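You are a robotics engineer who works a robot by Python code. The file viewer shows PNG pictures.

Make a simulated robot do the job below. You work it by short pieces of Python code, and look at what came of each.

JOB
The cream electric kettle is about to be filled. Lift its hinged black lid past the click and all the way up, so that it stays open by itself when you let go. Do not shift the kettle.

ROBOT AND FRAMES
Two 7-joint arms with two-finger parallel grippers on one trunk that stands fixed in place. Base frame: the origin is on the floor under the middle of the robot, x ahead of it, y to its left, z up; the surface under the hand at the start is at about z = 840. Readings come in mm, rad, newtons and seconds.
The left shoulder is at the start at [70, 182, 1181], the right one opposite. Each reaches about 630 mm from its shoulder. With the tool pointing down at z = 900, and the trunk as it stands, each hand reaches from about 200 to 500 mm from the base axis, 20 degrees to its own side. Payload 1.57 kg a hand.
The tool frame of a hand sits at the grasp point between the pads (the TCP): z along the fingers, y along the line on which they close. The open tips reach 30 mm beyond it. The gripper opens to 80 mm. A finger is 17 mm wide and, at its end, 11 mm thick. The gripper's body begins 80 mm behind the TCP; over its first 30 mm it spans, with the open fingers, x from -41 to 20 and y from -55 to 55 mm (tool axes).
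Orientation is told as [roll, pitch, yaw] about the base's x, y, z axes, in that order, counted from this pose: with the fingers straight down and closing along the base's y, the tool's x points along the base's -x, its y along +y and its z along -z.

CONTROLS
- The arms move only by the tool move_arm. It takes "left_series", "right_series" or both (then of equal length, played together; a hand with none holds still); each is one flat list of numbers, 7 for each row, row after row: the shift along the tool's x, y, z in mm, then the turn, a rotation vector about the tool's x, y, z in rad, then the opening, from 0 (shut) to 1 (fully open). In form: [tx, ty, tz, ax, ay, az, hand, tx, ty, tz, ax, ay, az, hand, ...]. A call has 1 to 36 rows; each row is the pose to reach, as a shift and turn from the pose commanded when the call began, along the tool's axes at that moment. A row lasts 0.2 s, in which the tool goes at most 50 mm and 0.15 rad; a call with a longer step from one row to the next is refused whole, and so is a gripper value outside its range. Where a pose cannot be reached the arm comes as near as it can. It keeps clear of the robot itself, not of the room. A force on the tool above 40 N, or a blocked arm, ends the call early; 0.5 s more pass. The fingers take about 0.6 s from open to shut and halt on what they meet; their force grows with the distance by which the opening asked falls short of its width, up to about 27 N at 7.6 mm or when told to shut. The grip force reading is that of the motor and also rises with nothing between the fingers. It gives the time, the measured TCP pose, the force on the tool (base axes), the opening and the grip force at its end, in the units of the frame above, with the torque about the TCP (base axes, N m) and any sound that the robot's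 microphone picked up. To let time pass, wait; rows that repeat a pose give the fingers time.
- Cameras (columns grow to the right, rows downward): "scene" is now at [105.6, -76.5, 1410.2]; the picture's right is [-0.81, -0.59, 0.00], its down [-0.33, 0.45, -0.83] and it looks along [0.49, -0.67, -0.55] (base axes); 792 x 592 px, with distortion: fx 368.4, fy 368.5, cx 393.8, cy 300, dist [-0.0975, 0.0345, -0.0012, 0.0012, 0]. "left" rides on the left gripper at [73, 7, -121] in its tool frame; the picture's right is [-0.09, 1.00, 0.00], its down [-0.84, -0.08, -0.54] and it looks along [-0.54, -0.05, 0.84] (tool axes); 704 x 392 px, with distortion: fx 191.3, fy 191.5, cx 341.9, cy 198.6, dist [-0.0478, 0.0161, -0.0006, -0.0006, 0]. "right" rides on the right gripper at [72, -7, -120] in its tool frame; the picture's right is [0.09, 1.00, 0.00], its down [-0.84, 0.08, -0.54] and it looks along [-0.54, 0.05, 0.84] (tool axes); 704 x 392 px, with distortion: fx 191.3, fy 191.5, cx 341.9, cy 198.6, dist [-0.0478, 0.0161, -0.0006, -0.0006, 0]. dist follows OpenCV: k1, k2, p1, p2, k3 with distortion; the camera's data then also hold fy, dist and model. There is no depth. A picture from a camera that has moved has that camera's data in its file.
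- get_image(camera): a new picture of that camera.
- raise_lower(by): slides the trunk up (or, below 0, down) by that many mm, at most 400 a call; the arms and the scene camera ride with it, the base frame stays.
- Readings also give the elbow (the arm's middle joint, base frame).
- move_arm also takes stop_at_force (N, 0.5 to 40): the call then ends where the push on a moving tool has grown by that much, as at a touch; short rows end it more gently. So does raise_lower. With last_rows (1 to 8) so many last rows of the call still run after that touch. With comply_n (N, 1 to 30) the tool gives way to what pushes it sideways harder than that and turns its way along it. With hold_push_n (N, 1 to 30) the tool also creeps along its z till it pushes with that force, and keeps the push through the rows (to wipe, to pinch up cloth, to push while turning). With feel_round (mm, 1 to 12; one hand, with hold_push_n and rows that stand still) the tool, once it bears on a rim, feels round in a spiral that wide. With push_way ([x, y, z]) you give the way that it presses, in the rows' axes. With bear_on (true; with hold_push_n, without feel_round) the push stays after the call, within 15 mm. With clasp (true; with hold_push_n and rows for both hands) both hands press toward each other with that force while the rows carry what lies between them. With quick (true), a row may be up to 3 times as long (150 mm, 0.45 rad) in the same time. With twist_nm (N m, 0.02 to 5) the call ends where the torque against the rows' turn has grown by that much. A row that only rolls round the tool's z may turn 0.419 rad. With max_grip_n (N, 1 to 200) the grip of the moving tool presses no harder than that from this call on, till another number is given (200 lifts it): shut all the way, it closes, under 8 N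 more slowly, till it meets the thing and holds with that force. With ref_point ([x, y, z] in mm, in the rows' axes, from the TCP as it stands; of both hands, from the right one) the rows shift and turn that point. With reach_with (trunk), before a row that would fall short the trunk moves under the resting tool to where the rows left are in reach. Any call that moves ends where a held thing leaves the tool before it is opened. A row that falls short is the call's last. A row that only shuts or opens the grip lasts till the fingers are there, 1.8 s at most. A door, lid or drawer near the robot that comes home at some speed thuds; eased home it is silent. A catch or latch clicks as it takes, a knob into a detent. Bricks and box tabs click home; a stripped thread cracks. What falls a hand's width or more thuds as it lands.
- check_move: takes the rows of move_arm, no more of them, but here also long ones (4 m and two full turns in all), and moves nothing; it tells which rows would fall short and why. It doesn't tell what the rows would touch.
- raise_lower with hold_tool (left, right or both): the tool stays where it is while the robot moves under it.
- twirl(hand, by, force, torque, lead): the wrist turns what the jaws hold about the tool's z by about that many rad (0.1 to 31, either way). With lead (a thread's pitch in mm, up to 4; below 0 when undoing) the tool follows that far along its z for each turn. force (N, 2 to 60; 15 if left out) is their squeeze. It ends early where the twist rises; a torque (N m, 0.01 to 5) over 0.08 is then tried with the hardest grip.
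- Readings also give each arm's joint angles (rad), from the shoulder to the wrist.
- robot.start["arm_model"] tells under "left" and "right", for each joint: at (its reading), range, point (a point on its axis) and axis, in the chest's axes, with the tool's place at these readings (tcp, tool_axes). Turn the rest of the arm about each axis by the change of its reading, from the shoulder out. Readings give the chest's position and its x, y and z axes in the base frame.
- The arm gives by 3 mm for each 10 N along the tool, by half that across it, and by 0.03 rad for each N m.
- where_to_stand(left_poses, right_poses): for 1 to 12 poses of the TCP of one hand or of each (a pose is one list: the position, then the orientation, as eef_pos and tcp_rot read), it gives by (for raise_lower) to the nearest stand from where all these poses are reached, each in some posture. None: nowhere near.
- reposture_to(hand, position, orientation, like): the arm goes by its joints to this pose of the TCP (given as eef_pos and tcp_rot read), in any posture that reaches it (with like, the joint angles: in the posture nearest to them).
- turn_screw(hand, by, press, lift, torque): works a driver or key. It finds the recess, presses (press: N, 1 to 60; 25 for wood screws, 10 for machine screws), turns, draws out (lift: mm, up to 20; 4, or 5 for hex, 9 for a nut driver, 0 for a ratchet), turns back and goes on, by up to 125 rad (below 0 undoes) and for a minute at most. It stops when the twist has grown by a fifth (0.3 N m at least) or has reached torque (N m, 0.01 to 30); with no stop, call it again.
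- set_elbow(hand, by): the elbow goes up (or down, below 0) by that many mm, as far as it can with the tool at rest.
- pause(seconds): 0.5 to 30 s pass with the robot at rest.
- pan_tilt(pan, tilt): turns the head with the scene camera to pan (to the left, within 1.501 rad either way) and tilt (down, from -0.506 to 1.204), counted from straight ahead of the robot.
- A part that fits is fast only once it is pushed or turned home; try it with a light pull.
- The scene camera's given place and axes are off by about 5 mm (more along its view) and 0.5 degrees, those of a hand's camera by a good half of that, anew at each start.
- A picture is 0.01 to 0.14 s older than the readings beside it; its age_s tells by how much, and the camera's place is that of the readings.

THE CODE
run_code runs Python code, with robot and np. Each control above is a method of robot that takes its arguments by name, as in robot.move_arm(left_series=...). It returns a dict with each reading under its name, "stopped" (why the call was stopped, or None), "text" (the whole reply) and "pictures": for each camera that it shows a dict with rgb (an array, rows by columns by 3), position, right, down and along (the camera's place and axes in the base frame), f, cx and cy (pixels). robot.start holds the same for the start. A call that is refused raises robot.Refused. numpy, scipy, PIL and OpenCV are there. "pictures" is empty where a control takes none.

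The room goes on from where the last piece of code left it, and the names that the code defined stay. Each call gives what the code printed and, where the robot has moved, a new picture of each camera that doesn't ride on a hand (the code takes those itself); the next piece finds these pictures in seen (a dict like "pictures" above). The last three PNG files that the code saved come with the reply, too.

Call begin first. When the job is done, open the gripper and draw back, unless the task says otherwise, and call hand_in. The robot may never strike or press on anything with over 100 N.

Request:
begin()

```text
The code runs in /workdir/runs/start0.
time_s: 0.0
left_eef_pos: [227.5, -27.4, 1240.7]
left_tcp_rot: [0.001, 0.001, 0.001]
left_contact_force: [-0.1, -0.4, -0.6]
left_moment: [-0.06, -0.01, 0.0]
left_opening: 80.0
left_grip_force: 0.0
left_joint angles: [2.433, -0.051, -1.281, 1.18, -0.778, 2.009, -1.588]
left_elbow: [204.0, 148.5, 1349.3]
right_eef_pos: [205.8, -258.6, 1240.0]
right_tcp_rot: [0.0, 0.001, 0.0]
right_contact_force: [-0.4, -0.2, 0.6]
right_moment: [-0.01, 0.03, -0.01]
right_opening: 80.1
right_grip_force: 0.0
right_joint angles: [0.291, 2.4, 0.428, 1.712, -0.545, 2.009, -2.686]
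right_elbow: [39.6, -323.0, 1345.6]
trunk travel left (down, up): [-819.0, 121.0]
chest position: [1.6, -2.7, 1180.0]
chest axes: [[1.0, 0.0, -0.0012], [0.0, 1.0, 0.0016], [0.0012, -0.0016, 1.0]]
head pan, tilt: [-0.942, 0.585]
at 0 s; pictures: scene
```

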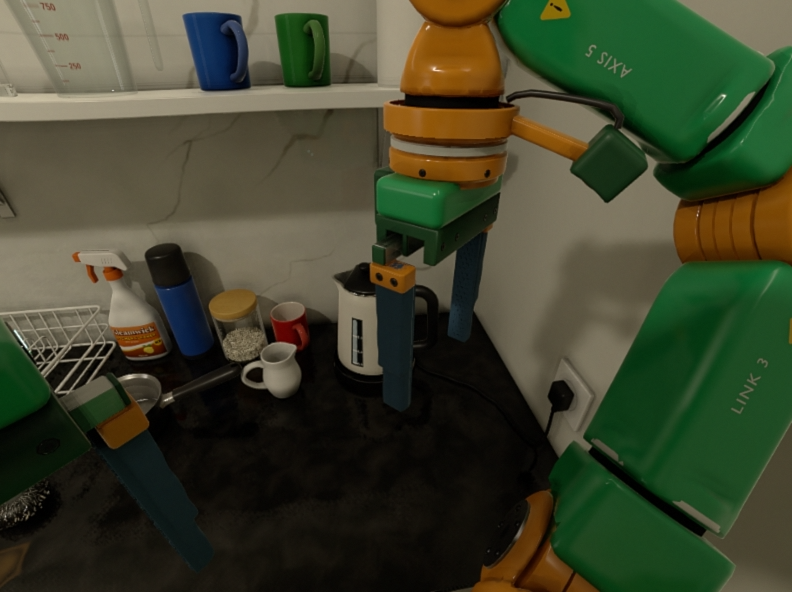

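```python
from PIL import Image
import json
print(robot.start.keys())
print(robot.start['arm_model'])
for c in ['left','right','scene']:
    r=robot.get_image(camera=c)
    p=r['pictures'][c]
    print({k:v for k,v in p.items() if k!='rgb'})
    Image.fromarray(p['rgb']).resize((p['rgb'].shape[1]*2,p['rgb'].shape[0]*2),Image.LANCZOS).save(c+'.png')
print(r['text'])
```

```text
dict_keys(['stopped', 'text', 'time_s', 'left_eef_pos', 'left_tcp_rot', 'left_contact_force', 'left_moment', 'left_opening', 'left_grip_force', 'left_joint angles', 'left_elbow', 'right_eef_pos', 'right_tcp_rot', 'right_contact_force', 'right_moment', 'right_opening', 'right_grip_force', 'right_joint angles', 'right_elbow', 'trunk travel left (down, up)', 'chest position', 'chest axes', 'head pan, tilt', 'pictures', 'arm_model'])
{'left': {'at': [2.43247, -0.05114, -1.28037, 1.18019, -0.77807, 2.00957, -1.58808], 'range': [[-1.15192, 2.96706], [-0.40143, 2.56563], [-2.56563, 2.56563], [0.03491, 2.51327], [-2.86234, 2.86234], [-2.00713, 2.00713], [-3.00197, 3.00197]], 'point': [[68.6, 131.6, -0.3], [68.6, 183.9, -0.4], [111.1, 180.6, 49.3], [204.8, 151.6, 168.7], [221.5, 100.4, 210.7], [223.8, -23.5, 269.4], [223.8, -23.7, 214.4]], 'axis': [[0.0, -1.0, 0.0016], [-0.7597, 0.001, 0.6503], [-0.6494, 0.0499, -0.7588], [0.7184, -0.2869, -0.6337], [-0.0167, 0.9036, -0.4281], [0.9998, 0.0189, 0.0009], [-0.001, 0.0036, 1.0]], 'slides': [False, False, False, False, False, False, False], 'tcp': [224.0, -24.2, 59.4], 'tool_axes': [[-1.0, -0.0016, -0.001], [-0.0016, 1.0, -0.0036], [0.001, -0.0036, -1.0]]}, 'right': {'at': [0.29199, 2.4, 0.42778, 1.71164, -0.54524, 2.0094, -2.68676], 'range': [[-1.15192, 2.96706], [-0.40143, 2.56563], [-2.56563, 2.56563], [0.03491, 2.51327], [-2.86234, 2.86234], [-2.00713, 2.00713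], [-3.00197, 3.00197]], 'point': [[68.6, -128.0, 0.1], [68.6, -180.2, 0.2], [54.6, -224.4, 46.5], [39.7, -320.6, 166.5], [89.9, -308.9, 211.3], [201.2, -254.3, 269.7], [201.4, -254.3, 214.7]], 'axis': [[0.0, -1.0, 0.0016], [-0.9573, -0.0004, -0.289], [-0.2131, -0.6744, 0.707], [-0.5748, 0.6717, 0.4674], [0.8122, 0.3984, 0.4262], [-0.4396, 0.8982, -0.002], [0.0024, -0.001, -1.0]], 'slides': [False, False, False, False, False, False, False], 'tcp': [201.7, -254.5, 59.7], 'tool_axes': [[-1.0, -0.0002, -0.0024], [-0.0002, 1.0, -0.001], [0.0024, -0.001, -1.0]]}}
{'position': array([ 154.2,  -21.3, 1362.5]), 'right': array([ 0.0901,  0.9959, -0.0011]), 'down': array([ 0.8378, -0.0752,  0.5407]), 'along': array([ 0.5385, -0.0497, -0.8411]), 'f': 191.3, 'cx': 341.9, 'cy': 198.6, 'fy': 191.5, 'dist': array([-0.0478,  0.0161, -0.0006, -0.0006,  0.    ]), 'model': 'radial', 'age_s': 0.022}
{'position': array([ 132.1, -264.4, 1360.8]), 'right': array([-0.0915,  0.9958,  0.004 ]), 'down': array([0.8378, 0.0749, 0.5409]), 'along': array([ 0.5383,  0.0528, -0.8412]), 'f': 191.3, 'cx': 341.9, 'cy': 198.6, 'fy': 191.5, 'dist': array([-0.0478,  0.0161, -0.0006, -0.0006,  0.    ]), 'model': 'radial', 'age_s': 0.021}
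{'position': array([ 105.6,  -76.5, 1410.2]), 'right': array([-8.092e-01, -5.875e-01,  1.000e-04]), 'down': array([-0.3253,  0.448 , -0.8328]), 'along': array([ 0.4892, -0.6739, -0.5536]), 'f': 368.4, 'cx': 393.8, 'cy': 300.0, 'fy': 368.5, 'dist': array([-0.0975,  0.0345, -0.0012,  0.0012,  0.    ]), 'model': 'radial', 'age_s': 0.044}
taken
at 0 s; pictures: left.png, right.png, scene.png
```

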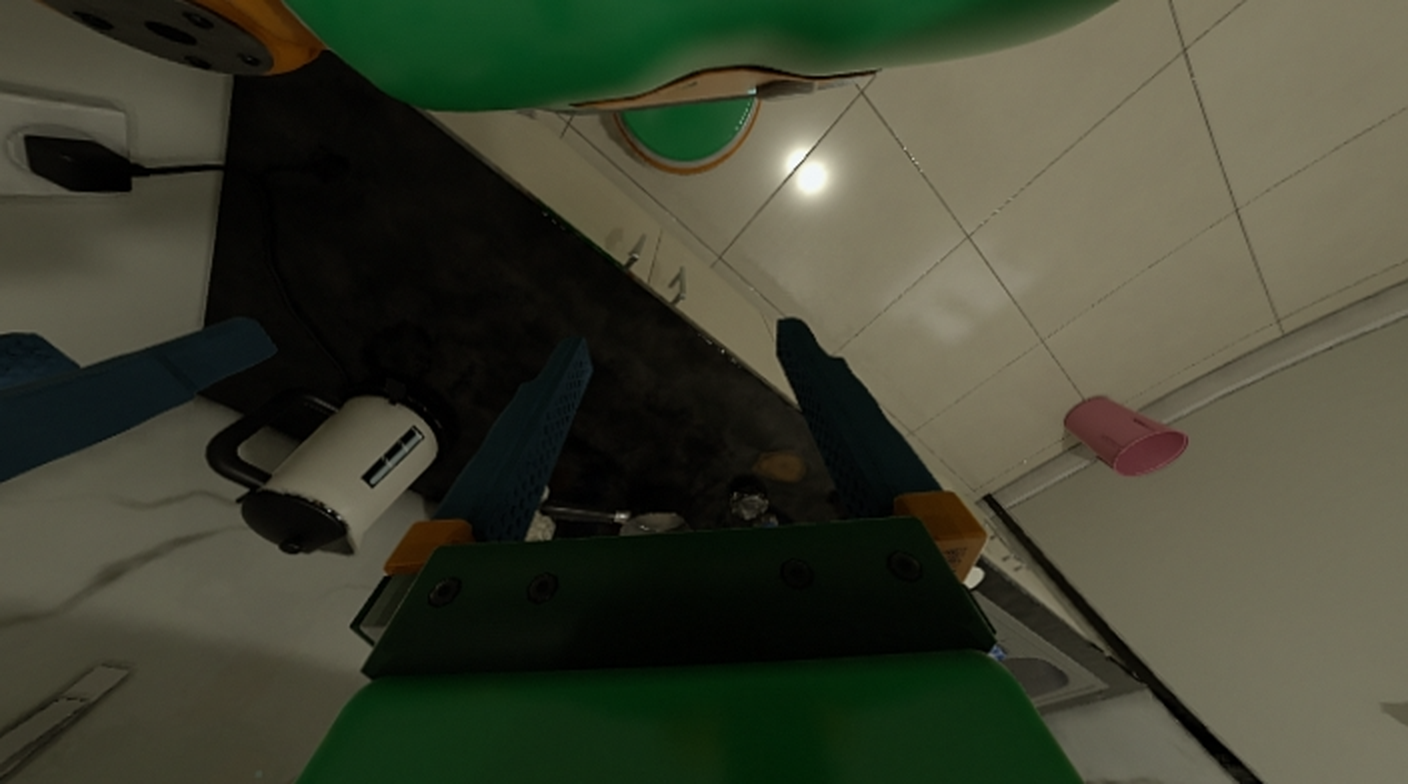

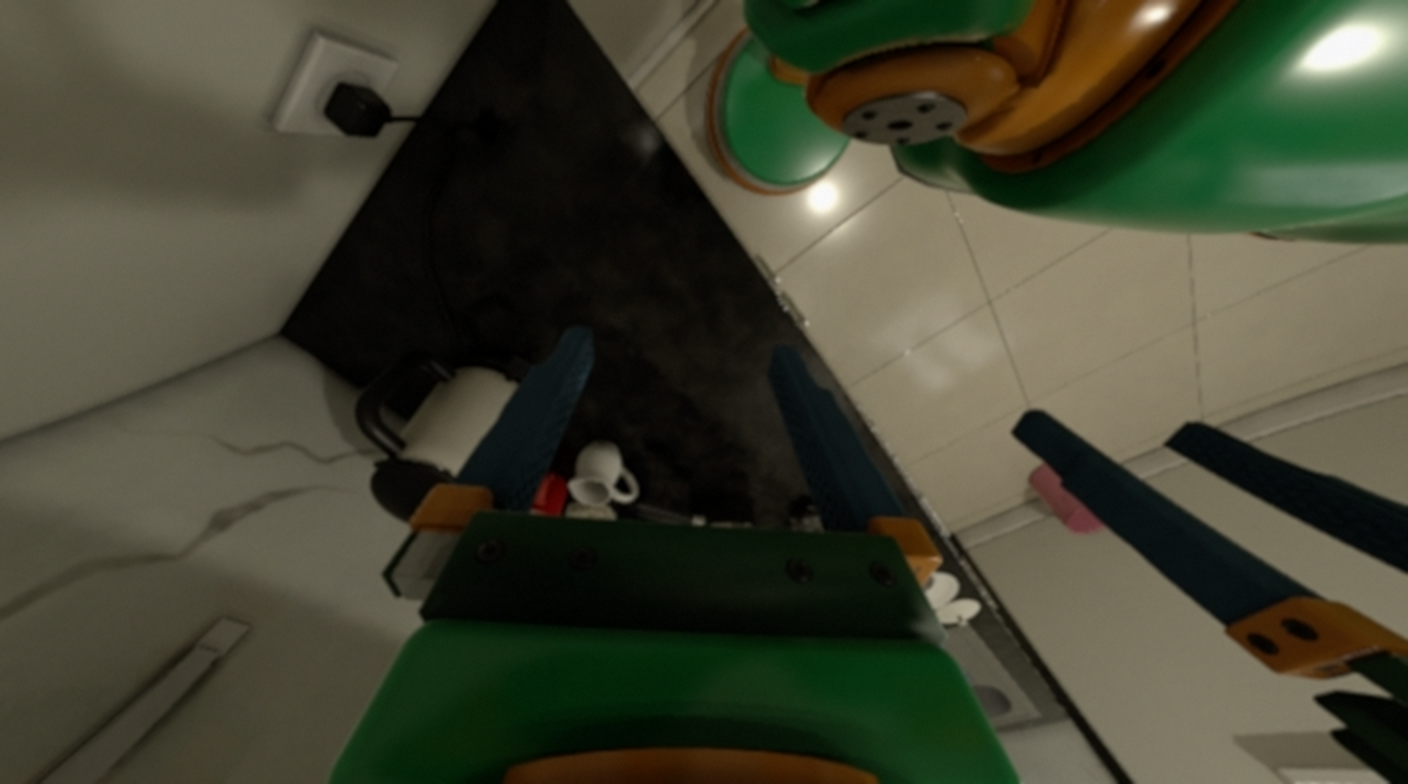

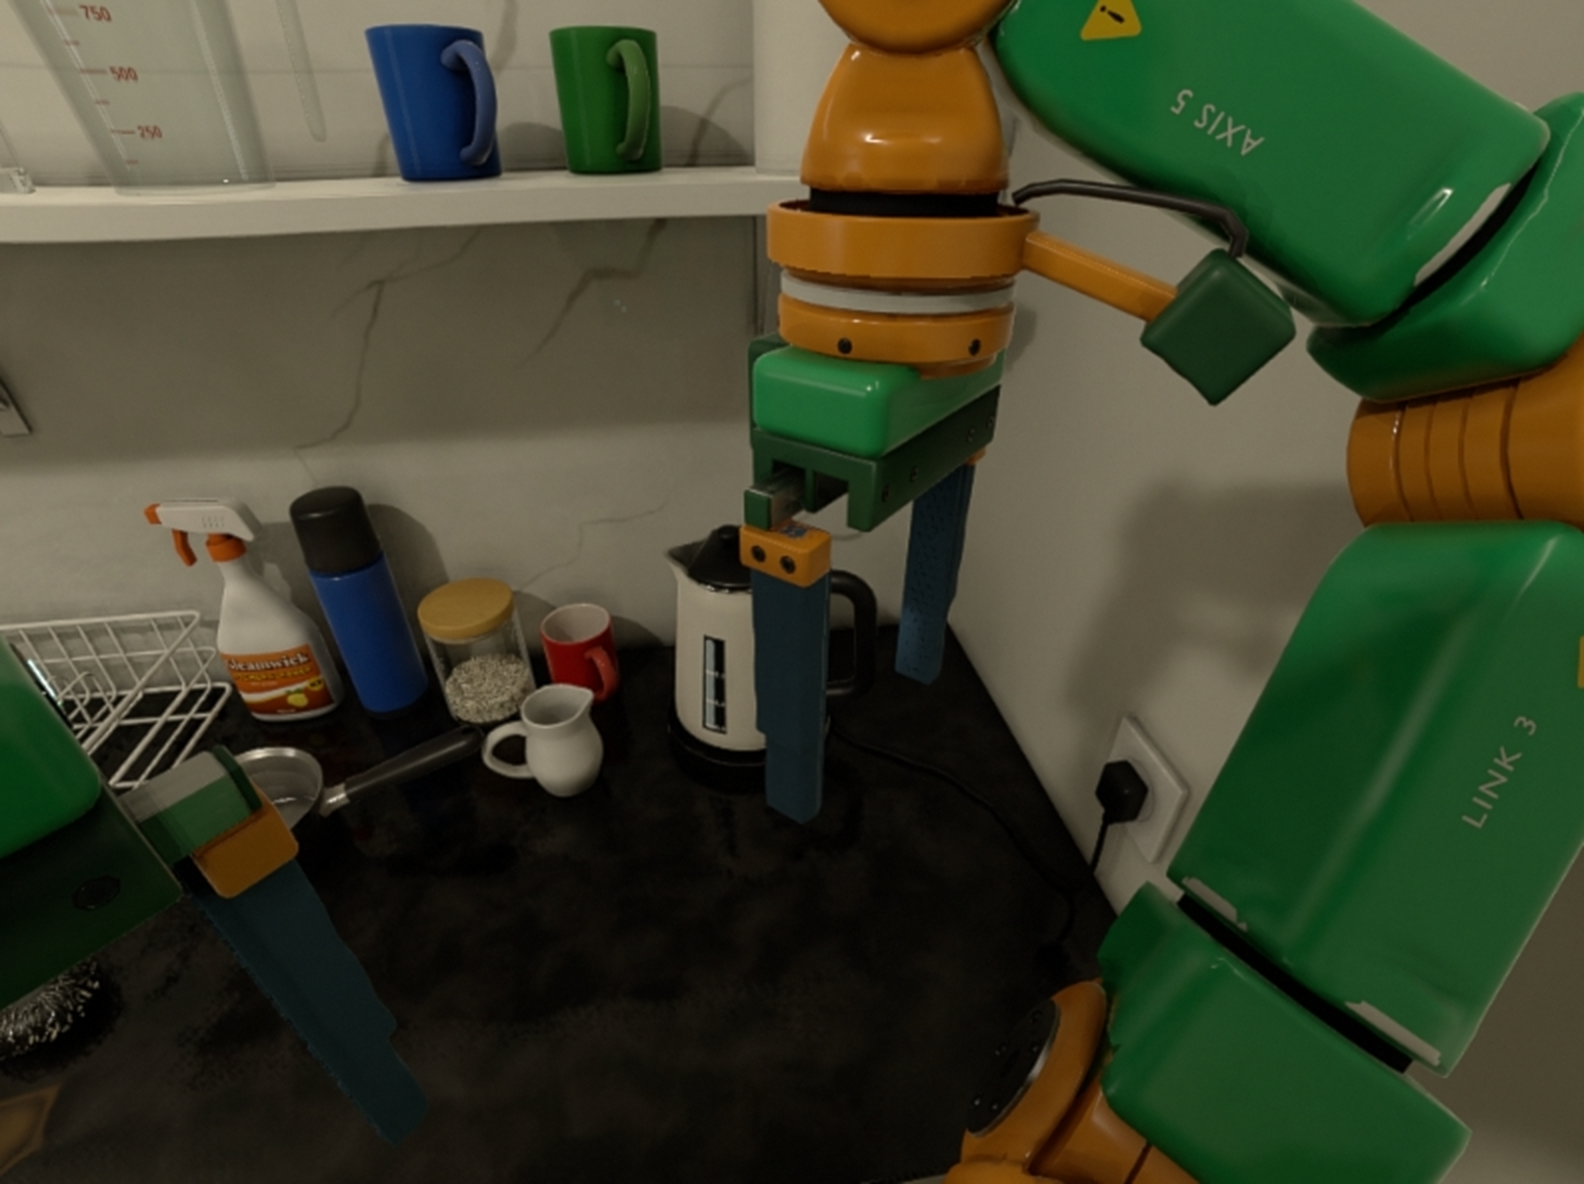

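```python
import cv2
from scipy.spatial.transform import Rotation as Rot
def K(p): return np.array([[p['f'],0,p['cx']],[0,p['fy'],p['cy']],[0,0,1]])
def Rc(p): return np.array([p['right'],p['down'],p['along']]).T
def ray(p,u,v):
    x=cv2.undistortPointsIter(np.array([[[u,v]]],float),K(p),np.array(p['dist'],float),None,None,(3,100,1e-9))[0,0]
    d=Rc(p)@np.array([x[0],x[1],1.]);return np.array(p['position'],float),d/np.linalg.norm(d)
def proj(p,X):
    X=np.atleast_2d(np.array(X,float)); c=(X-np.array(p['position']))@Rc(p)
    return cv2.projectPoints(c,np.zeros(3),np.zeros(3),K(p),np.array(p['dist'],float))[0][:,0]
def onz(p,u,v,z):
    o,d=ray(p,u,v);return o+d*(z-o[2])/d[2]
def tri(*obs):
    A=np.zeros((3,3));b=np.zeros(3);rs=[ray(*o) for o in obs]
    for o,d in rs:
        M=np.eye(3)-np.outer(d,d);A+=M;b+=M@o
    X=np.linalg.solve(A,b)
    return X.round(1),[round(float(np.linalg.norm(np.cross(X-o,d))),1) for o,d in rs]
def img(c): return robot.get_image(camera=c)['pictures'][c]
def crop(p,box,name,s=4,gamma=1.0):
    a=p['rgb'].astype(float)/255
    a=(a**gamma*255).astype(np.uint8)
    im=Image.fromarray(a).crop(box); im.resize((im.width*s,im.height*s),Image.BICUBIC).save(name)
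L0,R0,S0=img('left'),img('right'),img('scene')
print('knob',tri((S0,363.5,266),(L0,145,274)))
print('spout',tri((S0,333.5,275),(L0,177,277)))
print('corner',onz(S0,476,312,840),onz(R0,141,167,840), tri((S0,476,312),(R0,141,167)))
print('right wall',onz(S0,548,440,840),onz(R0,249,1,840),onz(R0,208,60,840),onz(L0,116,38,840),onz(L0,103,160,840))
print('back wall',onz(S0,320,323,840),onz(R0,180,193,840))
print('counter edge',onz(R0,284,1,840),onz(R0,390,140,840),onz(L0,215,56,840),onz(L0,395,200,840))
crop(S0,(300,230,480,420),'a.png',6,0.6)
crop(L0,(80,170,250,300),'b.png',7,0.6)
crop(R0,(160,160,330,280),'c.png',7,0.6)
```

```text
knob (array([ 503.3, -529. , 1086.9]), [0.2, 0.2])
spout (array([ 571.1, -516.3, 1050. ]), [0.9, 0.9])
corner [ 397.36816852 -852.82780881  840.        ] [ 407.2619393  -842.37882464  840.        ] (array([ 369.4, -769.8,  903.2]), [3.9, 3.9])
right wall [ 114.22794348 -563.53335671  840.        ] [  18.60607645 -457.49569606  840.        ] [ 123.37483518 -565.66342578  840.        ] [  38.08435765 -497.98606689  840.        ] [ 290.63016735 -745.39871892  840.        ]
back wall [ 700.10268637 -572.89403947  840.        ] [ 490.92817335 -756.99996611  840.        ]
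counter edge [  12.3454651  -388.41022328  840.        ] [ 265.02942951 -118.53312239  840.        ] [  85.00863284 -301.37787824  840.        ] [509.72528718 120.53984142 840.        ]
at 0 s; pictures: a.png, b.png, c.png
```

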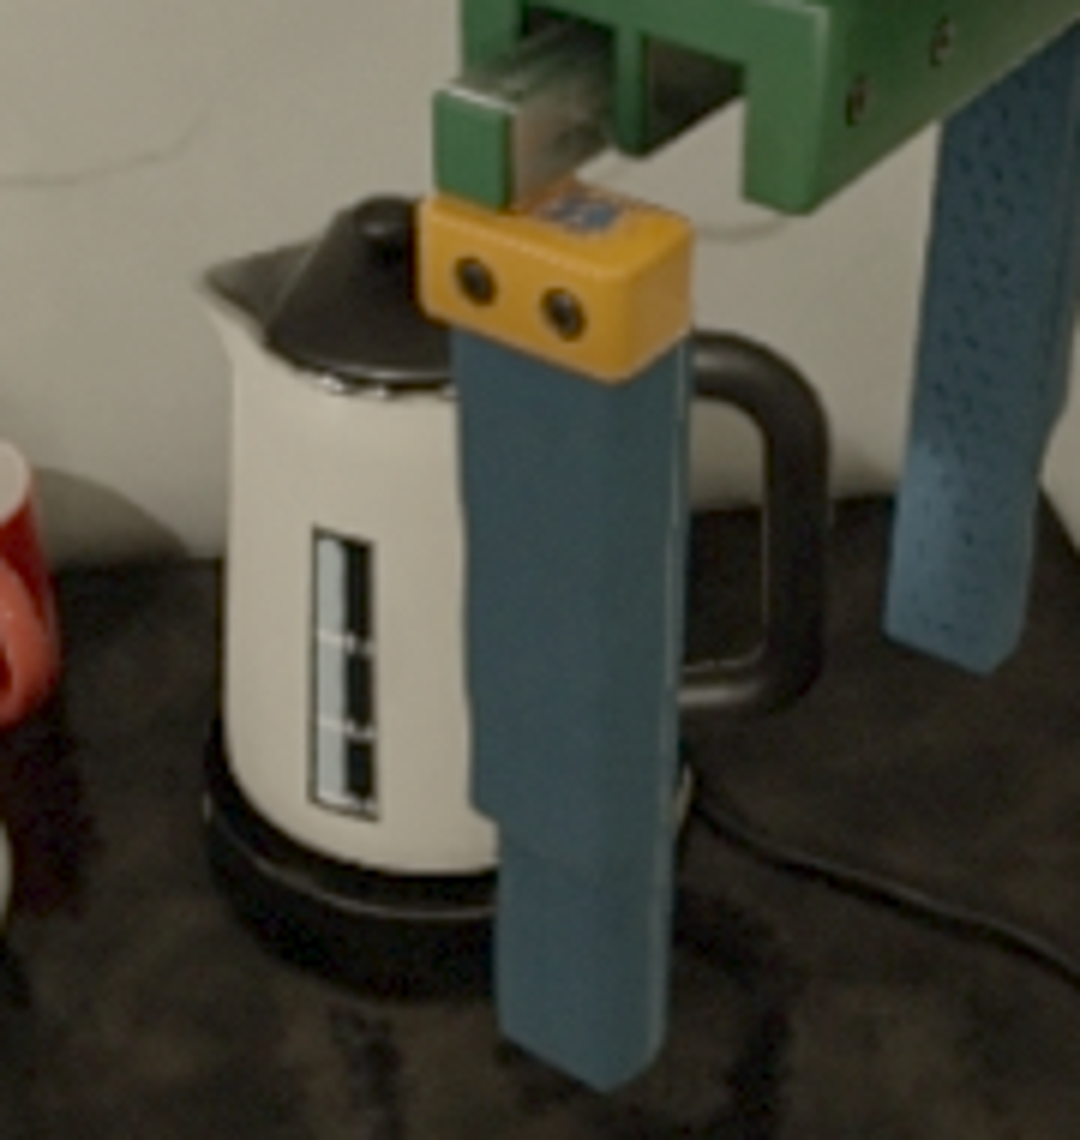

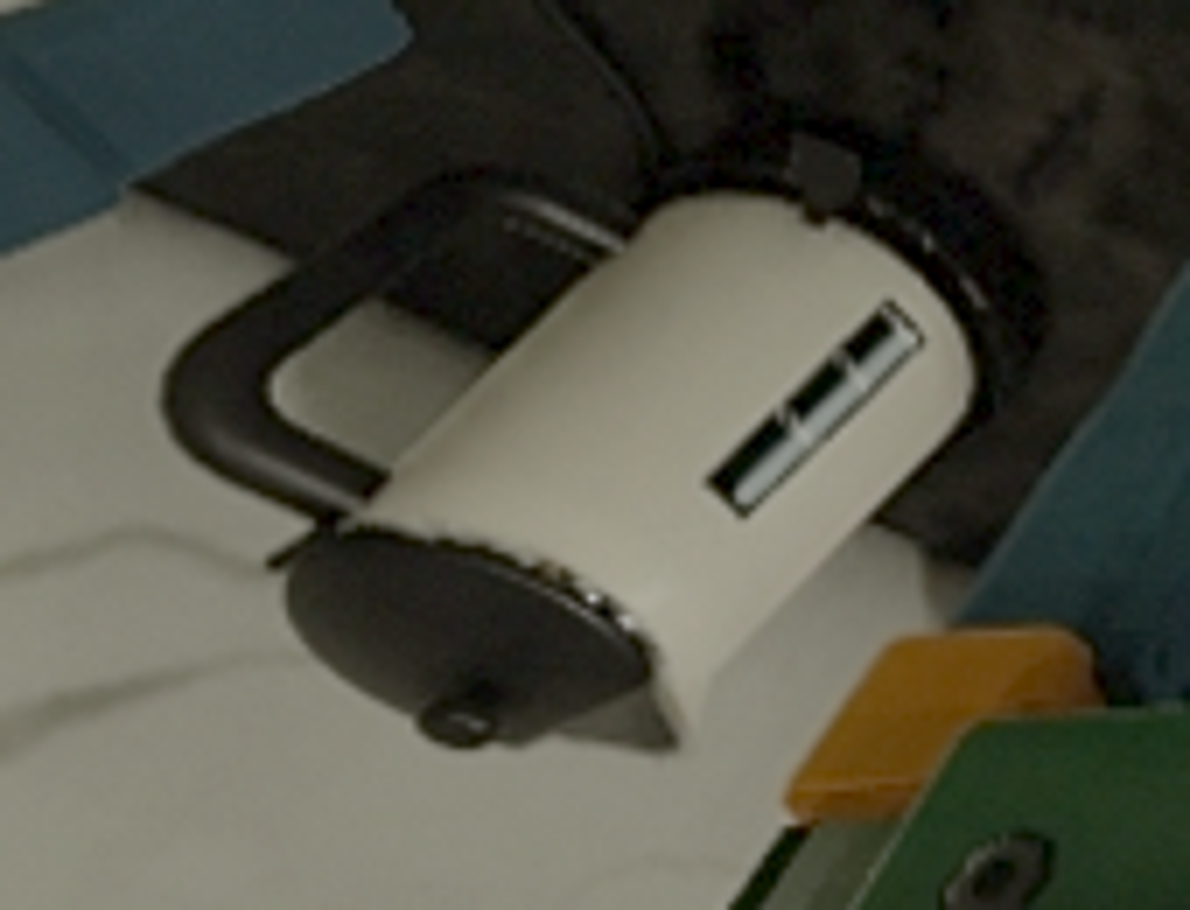

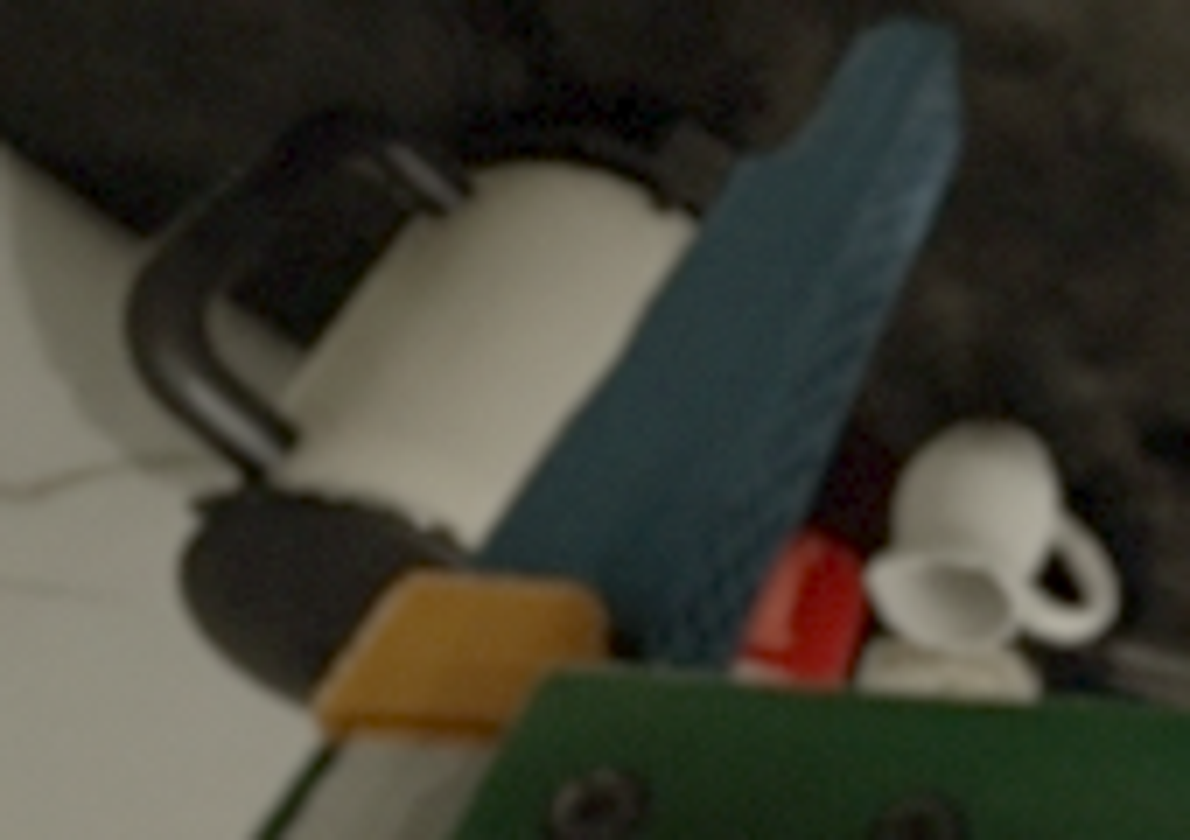

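```python
def sv(p,name,s=2,gamma=0.75):
    crop(p,(0,0,p['rgb'].shape[1],p['rgb'].shape[0]),name,s,gamma)
r=robot.pan_tilt(pan=-0.7,tilt=0.1); S1=img('scene'); sv(S1,'a.png')
r=robot.pan_tilt(pan=-1.5,tilt=0.3); S2=img('scene'); sv(S2,'b.png')
r=robot.pan_tilt(pan=0.0,tilt=0.3); S3=img('scene'); sv(S3,'c.png')
for s in (S1,S2,S3): print(s['position'],s['along'])
r=robot.pan_tilt(pan=-0.85,tilt=0.5)
print(r['text'])
```

```text
[ 125.   -63.8 1456.4] [ 0.7615 -0.6399 -0.1027]
[  58.8  -98.8 1437.1] [ 0.0688 -0.9519 -0.2987]
[ 148.6   -2.2 1437.1] [ 0.9544  0.     -0.2984]
time_s: 6.4
left_eef_pos: [227.7, -27.1, 1240.7]
left_tcp_rot: [0.001, 0.001, 0.001]
left_contact_force: [0.2, 0.5, -0.4]
left_moment: [-0.02, -0.03, 0.0]
left_opening: 80.0
left_grip_force: 0.0
left_joint angles: [2.431, -0.051, -1.281, 1.178, -0.778, 2.011, -1.588]
left_elbow: [207.2, 147.6, 1350.2]
right_eef_pos: [206.0, -258.3, 1239.7]
right_tcp_rot: [0.002, 0.003, 0.0]
right_contact_force: [0.0, -0.7, 0.4]
right_moment: [0.01, -0.05, 0.01]
right_opening: 80.1
right_grip_force: 0.0
right_joint angles: [0.291, 2.4, 0.428, 1.712, -0.545, 2.009, -2.686]
right_elbow: [41.6, -323.2, 1345.9]
trunk travel left (down, up): [-819.0, 121.0]
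chest position: [1.7, -2.7, 1180.0]
chest axes: [[1.0, 0.0, -0.0013], [0.0, 1.0, 0.0015], [0.0013, -0.0015, 1.0]]
head pan, tilt: [-0.848, 0.497]
at 6 s; pictures: scene, a.png, b.png, c.png
```

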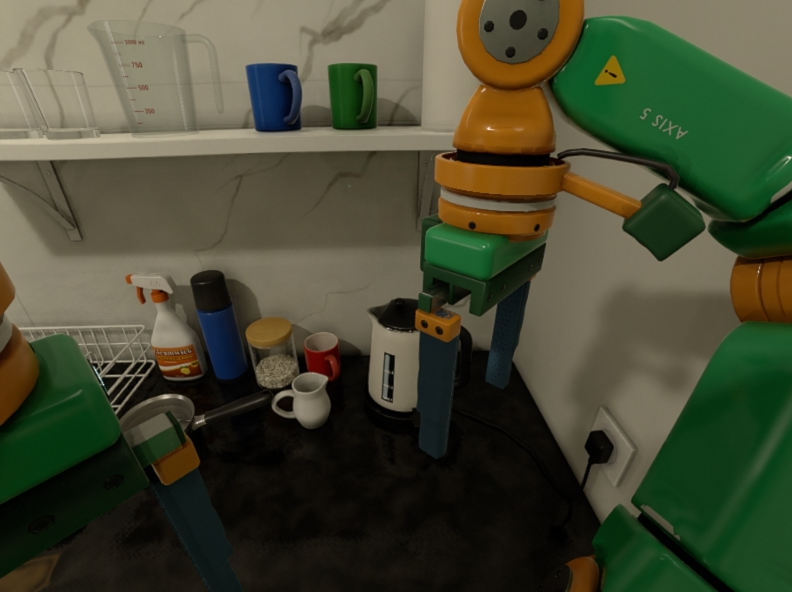

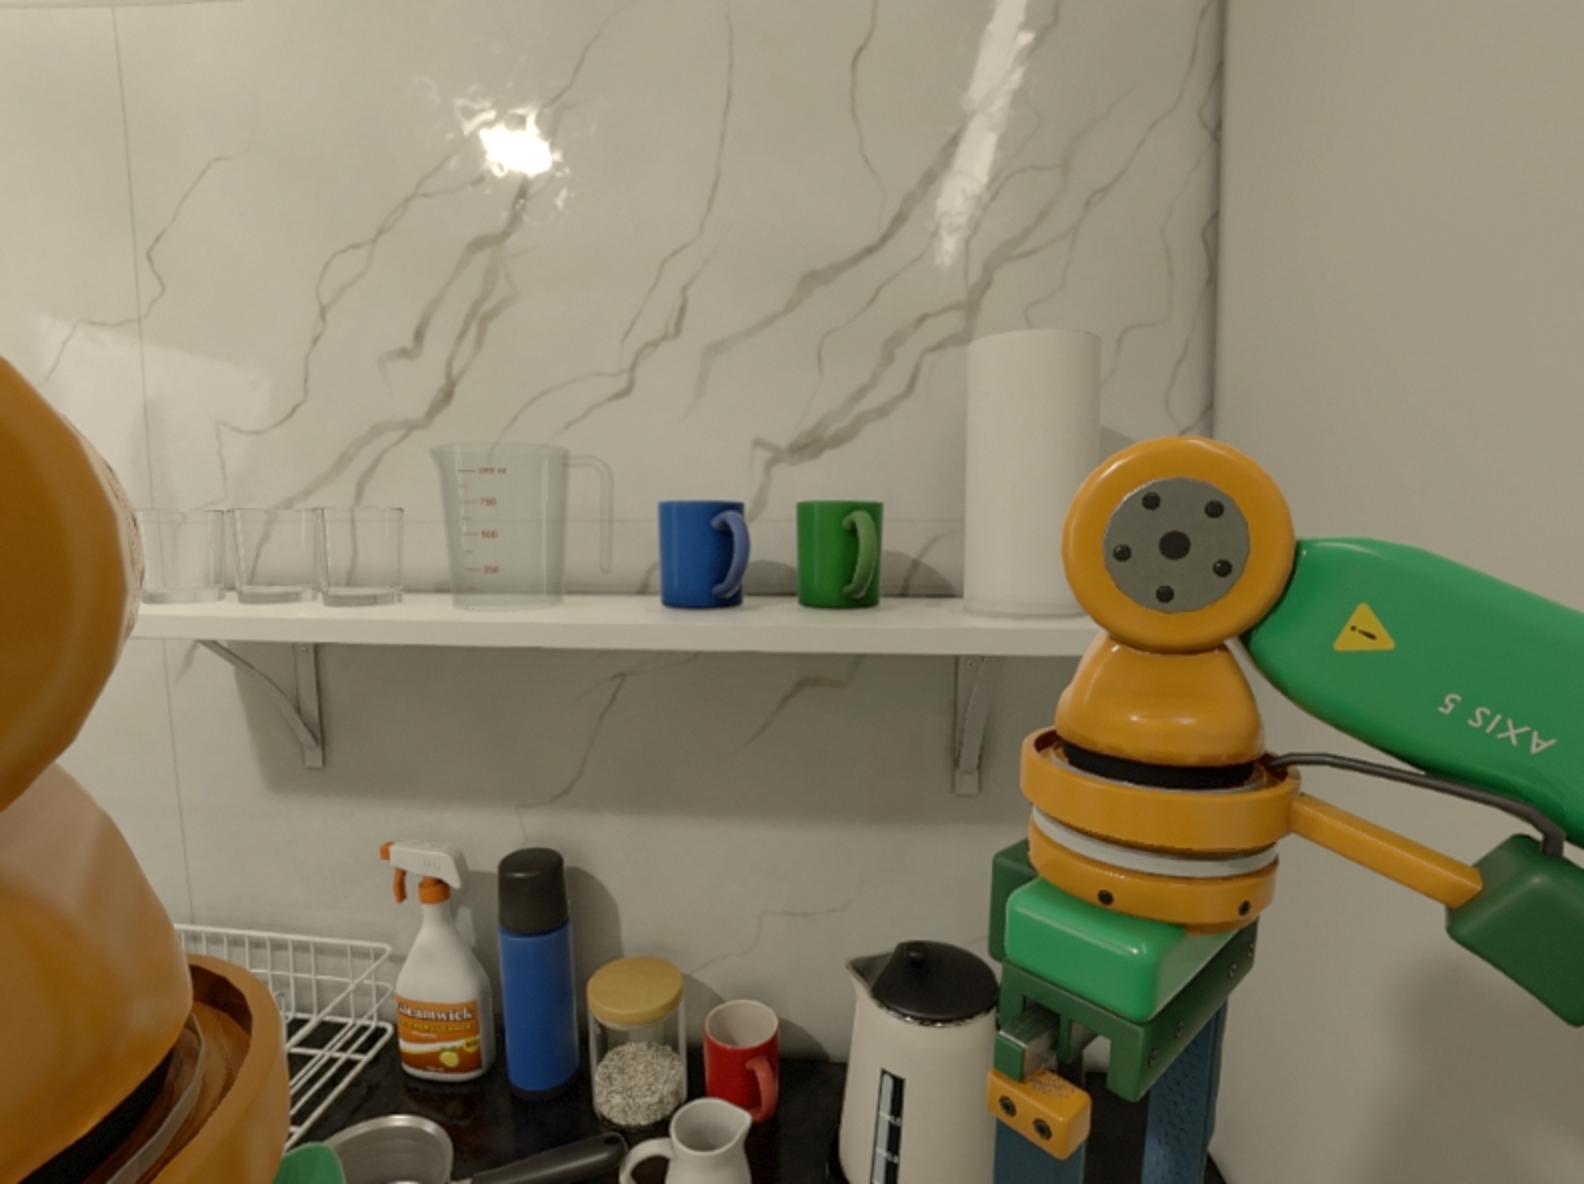

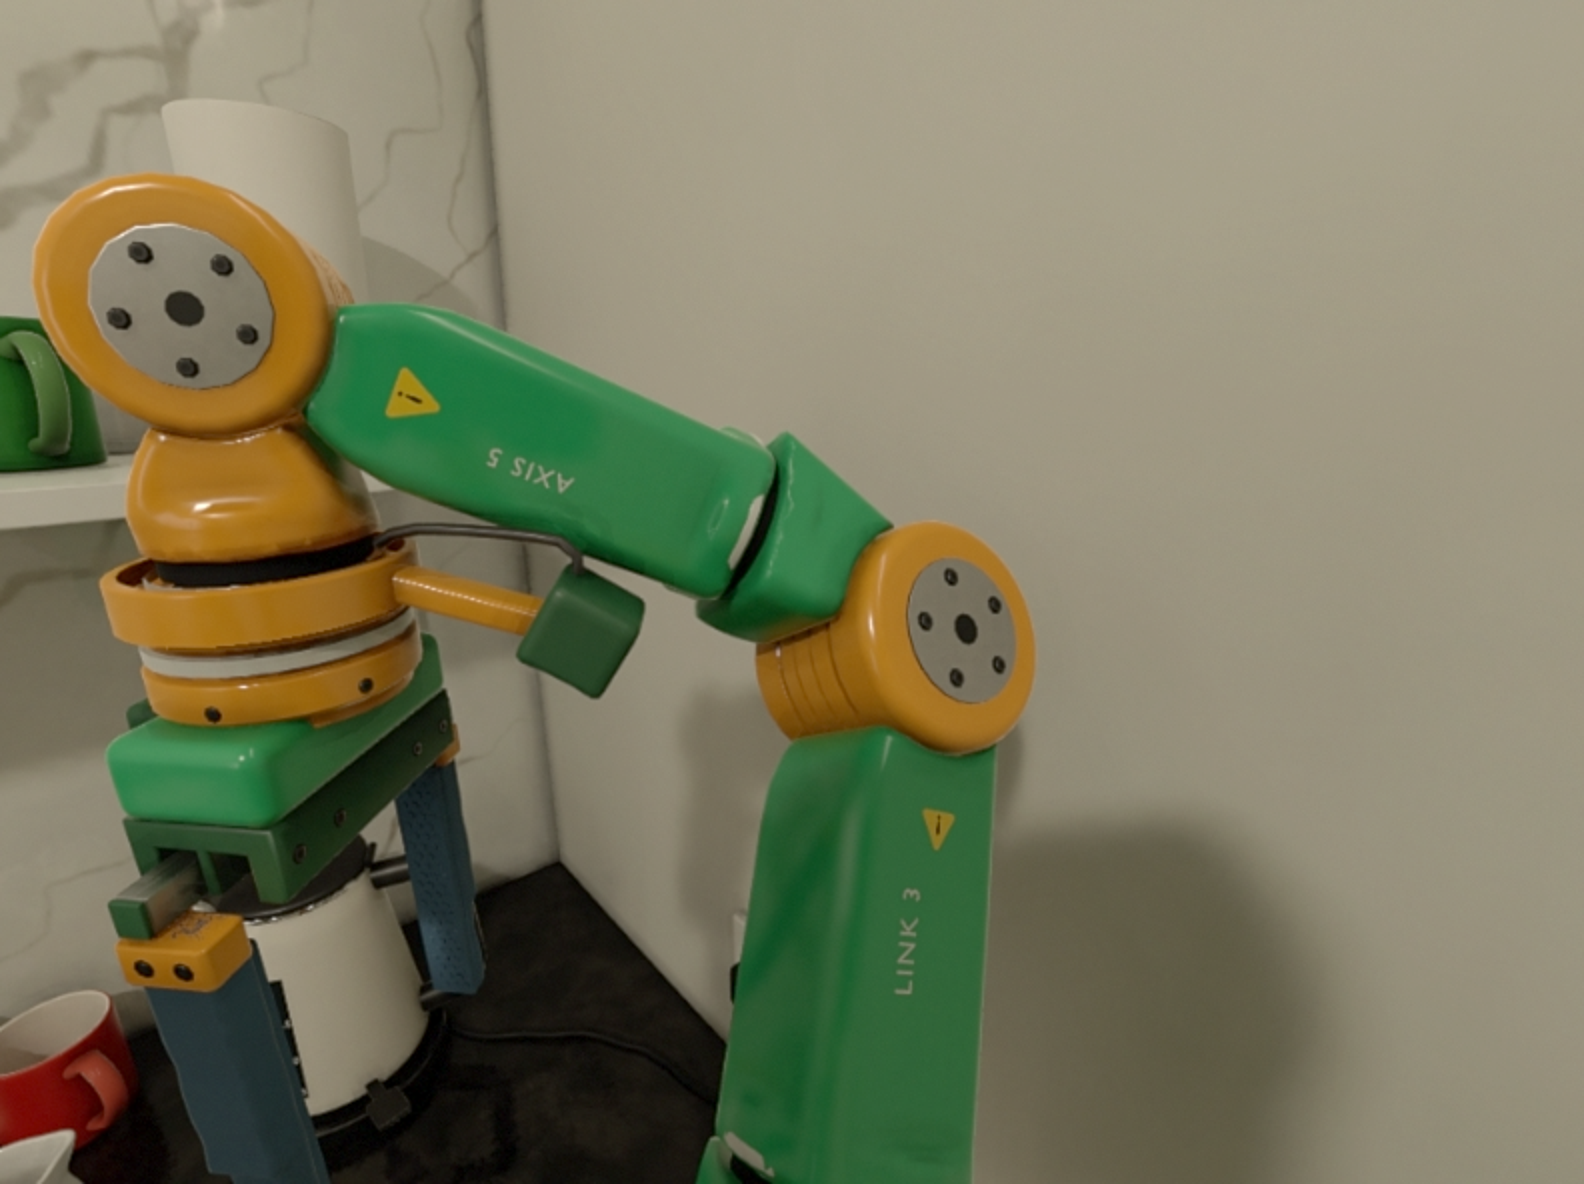

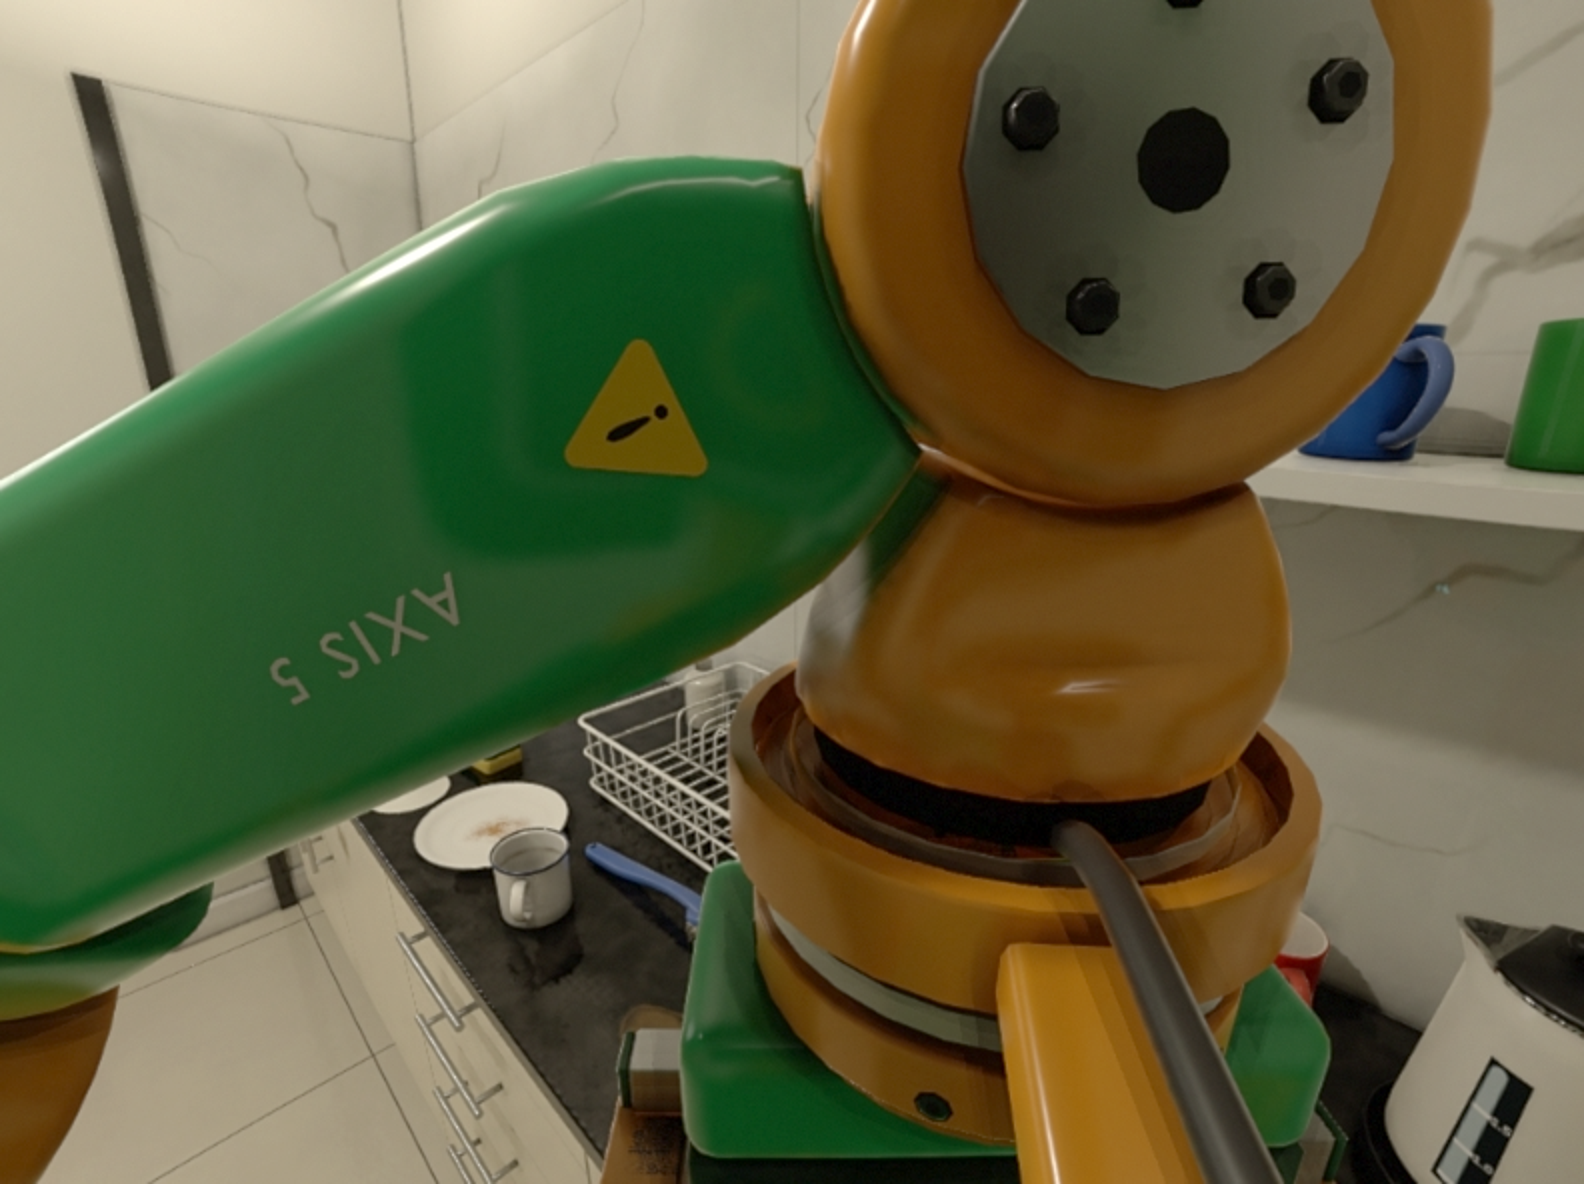

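```python
from scipy.optimize import least_squares
AM=robot.start['arm_model']
R00=np.diag([-1.,1,-1])
def rot2R(rpy): return Rot.from_euler('xyz',rpy).as_matrix()@R00
def R2rot(R): return Rot.from_matrix(R@R00.T).as_euler('xyz')
def state():
    global ST
    ST=robot.pause(seconds=0.5); return ST
def fk(h,q,chest=None):
    m=AM[h];R=np.eye(3);t=np.zeros(3);pts=[]
    for i in range(7):
        a=np.array(m['axis'][i]);a=a/np.linalg.norm(a);p=np.array(m['point'][i])
        pts.append(R@p+t)
        Ri=Rot.from_rotvec(a*(q[i]-m['at'][i])).as_matrix()
        t=R@(p-Ri@p)+t;R=R@Ri
    T=R@np.array(m['tcp'])+t;RT=R@np.array(m['tool_axes']).T
    c=np.array([1.6,-2.7,1180.]) if chest is None else np.array(chest)
    return T+c,RT,np.array(pts)+c
nW=np.array([0.68,-0.733,0]);tW=np.array([0.733,0.68,0])
def ik(h,P,R,q0,chest=None,elb=None,w=0.5):
    rg=np.array(AM[h]['range'])
    def f(q):
        T,RT,pts=fk(h,q,chest)
        e=[T-P,300*Rot.from_matrix(RT@R.T).as_rotvec(),w*(q-q0)]
        if elb is not None: e.append(0.05*(pts[3]-elb))
        return np.concatenate(e)
    s=least_squares(f,np.clip(q0,rg[:,0]+.03,rg[:,1]-.03),bounds=(rg[:,0]+.02,rg[:,1]-.02))
    return s.x,np.linalg.norm(s.fun[:6])
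def Rtool(yaw,pitch,roll=0):
    # z at yaw, pitched down; roll 0 = camera (tool x) on top
    y,p=np.radians([yaw,pitch])
    z=np.array([np.cos(y)*np.cos(p),np.sin(y)*np.cos(p),-np.sin(p)])
    x=np.array([np.cos(y)*np.sin(p),np.sin(y)*np.sin(p),np.cos(p)])
    R=np.array([x,np.cross(z,x),z]).T
    return R@Rot.from_euler('z',np.radians(roll)).as_matrix()
s=state()
q=np.array(s['right_joint angles']);print(fk('right',q))
print('shelf', tri((S1,420,303.5),(S0,306,86.5)), 'bracket', tri((S1,483,397),(seen['scene'],425,232)))
for u,v in [(480,308),(480,326),(200,307)]:
    print(onz(S1,u,v,1360), onz(S1,u,v,1360)@nW)
print('knob',tri((S1,458,474),(L0,145,274)))
rng=np.random.default_rng(0)
for P,R in [([400,-400,1150],Rtool(-50,25)),([503,-529,1082],Rtool(-55,20)),([503,-529,1082],Rtool(-65,10))]:
    print(P)
    for k in range(8):
        rg=np.array(AM['right']['range']);q0=rng.uniform(rg[:,0],rg[:,1]) if k else q
        qq,e=ik('right',np.array(P,float),R,q0)
        el=fk('right',qq)[2][3]
        if e<5: print(qq.round(2),round(e,1),el.round(),round(el@tW))
```

```text
(array([ 203.37980558, -257.09357834, 1239.53861914]), array([[-1.00000164e+00,  1.34037089e-04,  1.58054891e-03],
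       [ 1.35044144e-04,  1.00000012e+00, -8.81949147e-04],
       [-1.58086785e-03, -8.81255868e-04, -1.00000174e+00]]), array([[  70.2       , -130.7       , 1180.1       ],
       [  70.20001632, -182.9       , 1180.19999999],
       [  56.2457901 , -227.09997786, 1226.51383732],
       [  41.4616056 , -323.29664635, 1346.53083137],
       [  91.70633673, -311.56910153, 1391.27344736],
       [ 203.05192876, -256.91842204, 1449.53898062],
       [ 203.20683554, -256.91190033, 1394.53883551]]))
shelf (array([ 611. , -533.7, 1379.6]), [1.3, 1.3]) bracket (array([ 667.2, -819.9, 1113.8]), [1.9, 1.9])
[ 595.97637249 -697.18084863 1360.        ] 916.2974953432222
[ 461.08442479 -516.94975381 1360.        ] 692.4615784042746
[ 998.64135004 -240.72888161 1360.        ] 855.5303882525209
knob (array([ 514.5, -542.3, 1080.3]), [1.8, 1.8])
[400, -400, 1150]
[0.72 0.44 0.13 2.22 2.8  1.99 0.29] 0.0 [ 216. -279. 1047.] -31
[ 2.7  -0.3   2.55  2.22 -2.77  0.33 -2.89] 0.0 [ 178. -130. 1364.] 42
[ 0.74  0.32  0.19  2.22 -0.45 -1.94 -2.98] 0.0 [ 225. -255. 1043.] -8
[-0.31  2.    0.41  2.22 -2.33  1.55  1.77] 0.0 [ 120. -378. 1268.] -169
[ 0.85  1.14 -0.4   2.22 -2.8   1.99  1.12] 0.0 [ 159. -377. 1130.] -140
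[ 0.85  1.14 -0.4   2.22 -2.8   1.99  1.12] 0.0 [ 159. -377. 1130.] -140
[ 0.74  0.32  0.19  2.22 -0.45 -1.94 -2.98] 0.0 [ 225. -255. 1043.] -8
[503, -529, 1082]
[ 1.08  1.04 -0.91  1.22  0.15 -1.13 -1.9 ] 0.0 [ 188. -362. 1134.] -108
[ 1.79  0.01  2.06  1.22  2.84  0.14 -1.72] 0.0 [ 285. -206. 1218.] 69
[-0.97  2.55 -0.07  1.22  0.87 -0.64 -0.89] 0.0 [ 231. -307. 1264.] -39
[-1.03  2.27  0.4   1.22 -2.45  0.85  1.94] 0.0 [ 207. -344. 1239.] -82
[503, -529, 1082]
[0.85 0.36 0.24 1.06 2.21 0.91 0.9 ] 0.0 [ 237. -264. 1062.] -6
[ 1.52 -0.07  1.82  1.06  2.64 -0.16 -1.12] 0.0 [ 289. -190. 1165.] 83
[ 0.89  0.72 -0.46  1.06 -0.45 -1.17 -1.9 ] 0.0 [ 216. -319. 1089.] -58
[0.9  0.22 0.49 1.06 2.02 0.78 0.78] 0.0 [ 248. -240. 1065.] 18
[ 1.19 -0.04  1.18  1.06 -1.72 -0.36 -2.48] 0.0 [ 277. -194. 1107.] 71
at 7 s; pictures: scene
```

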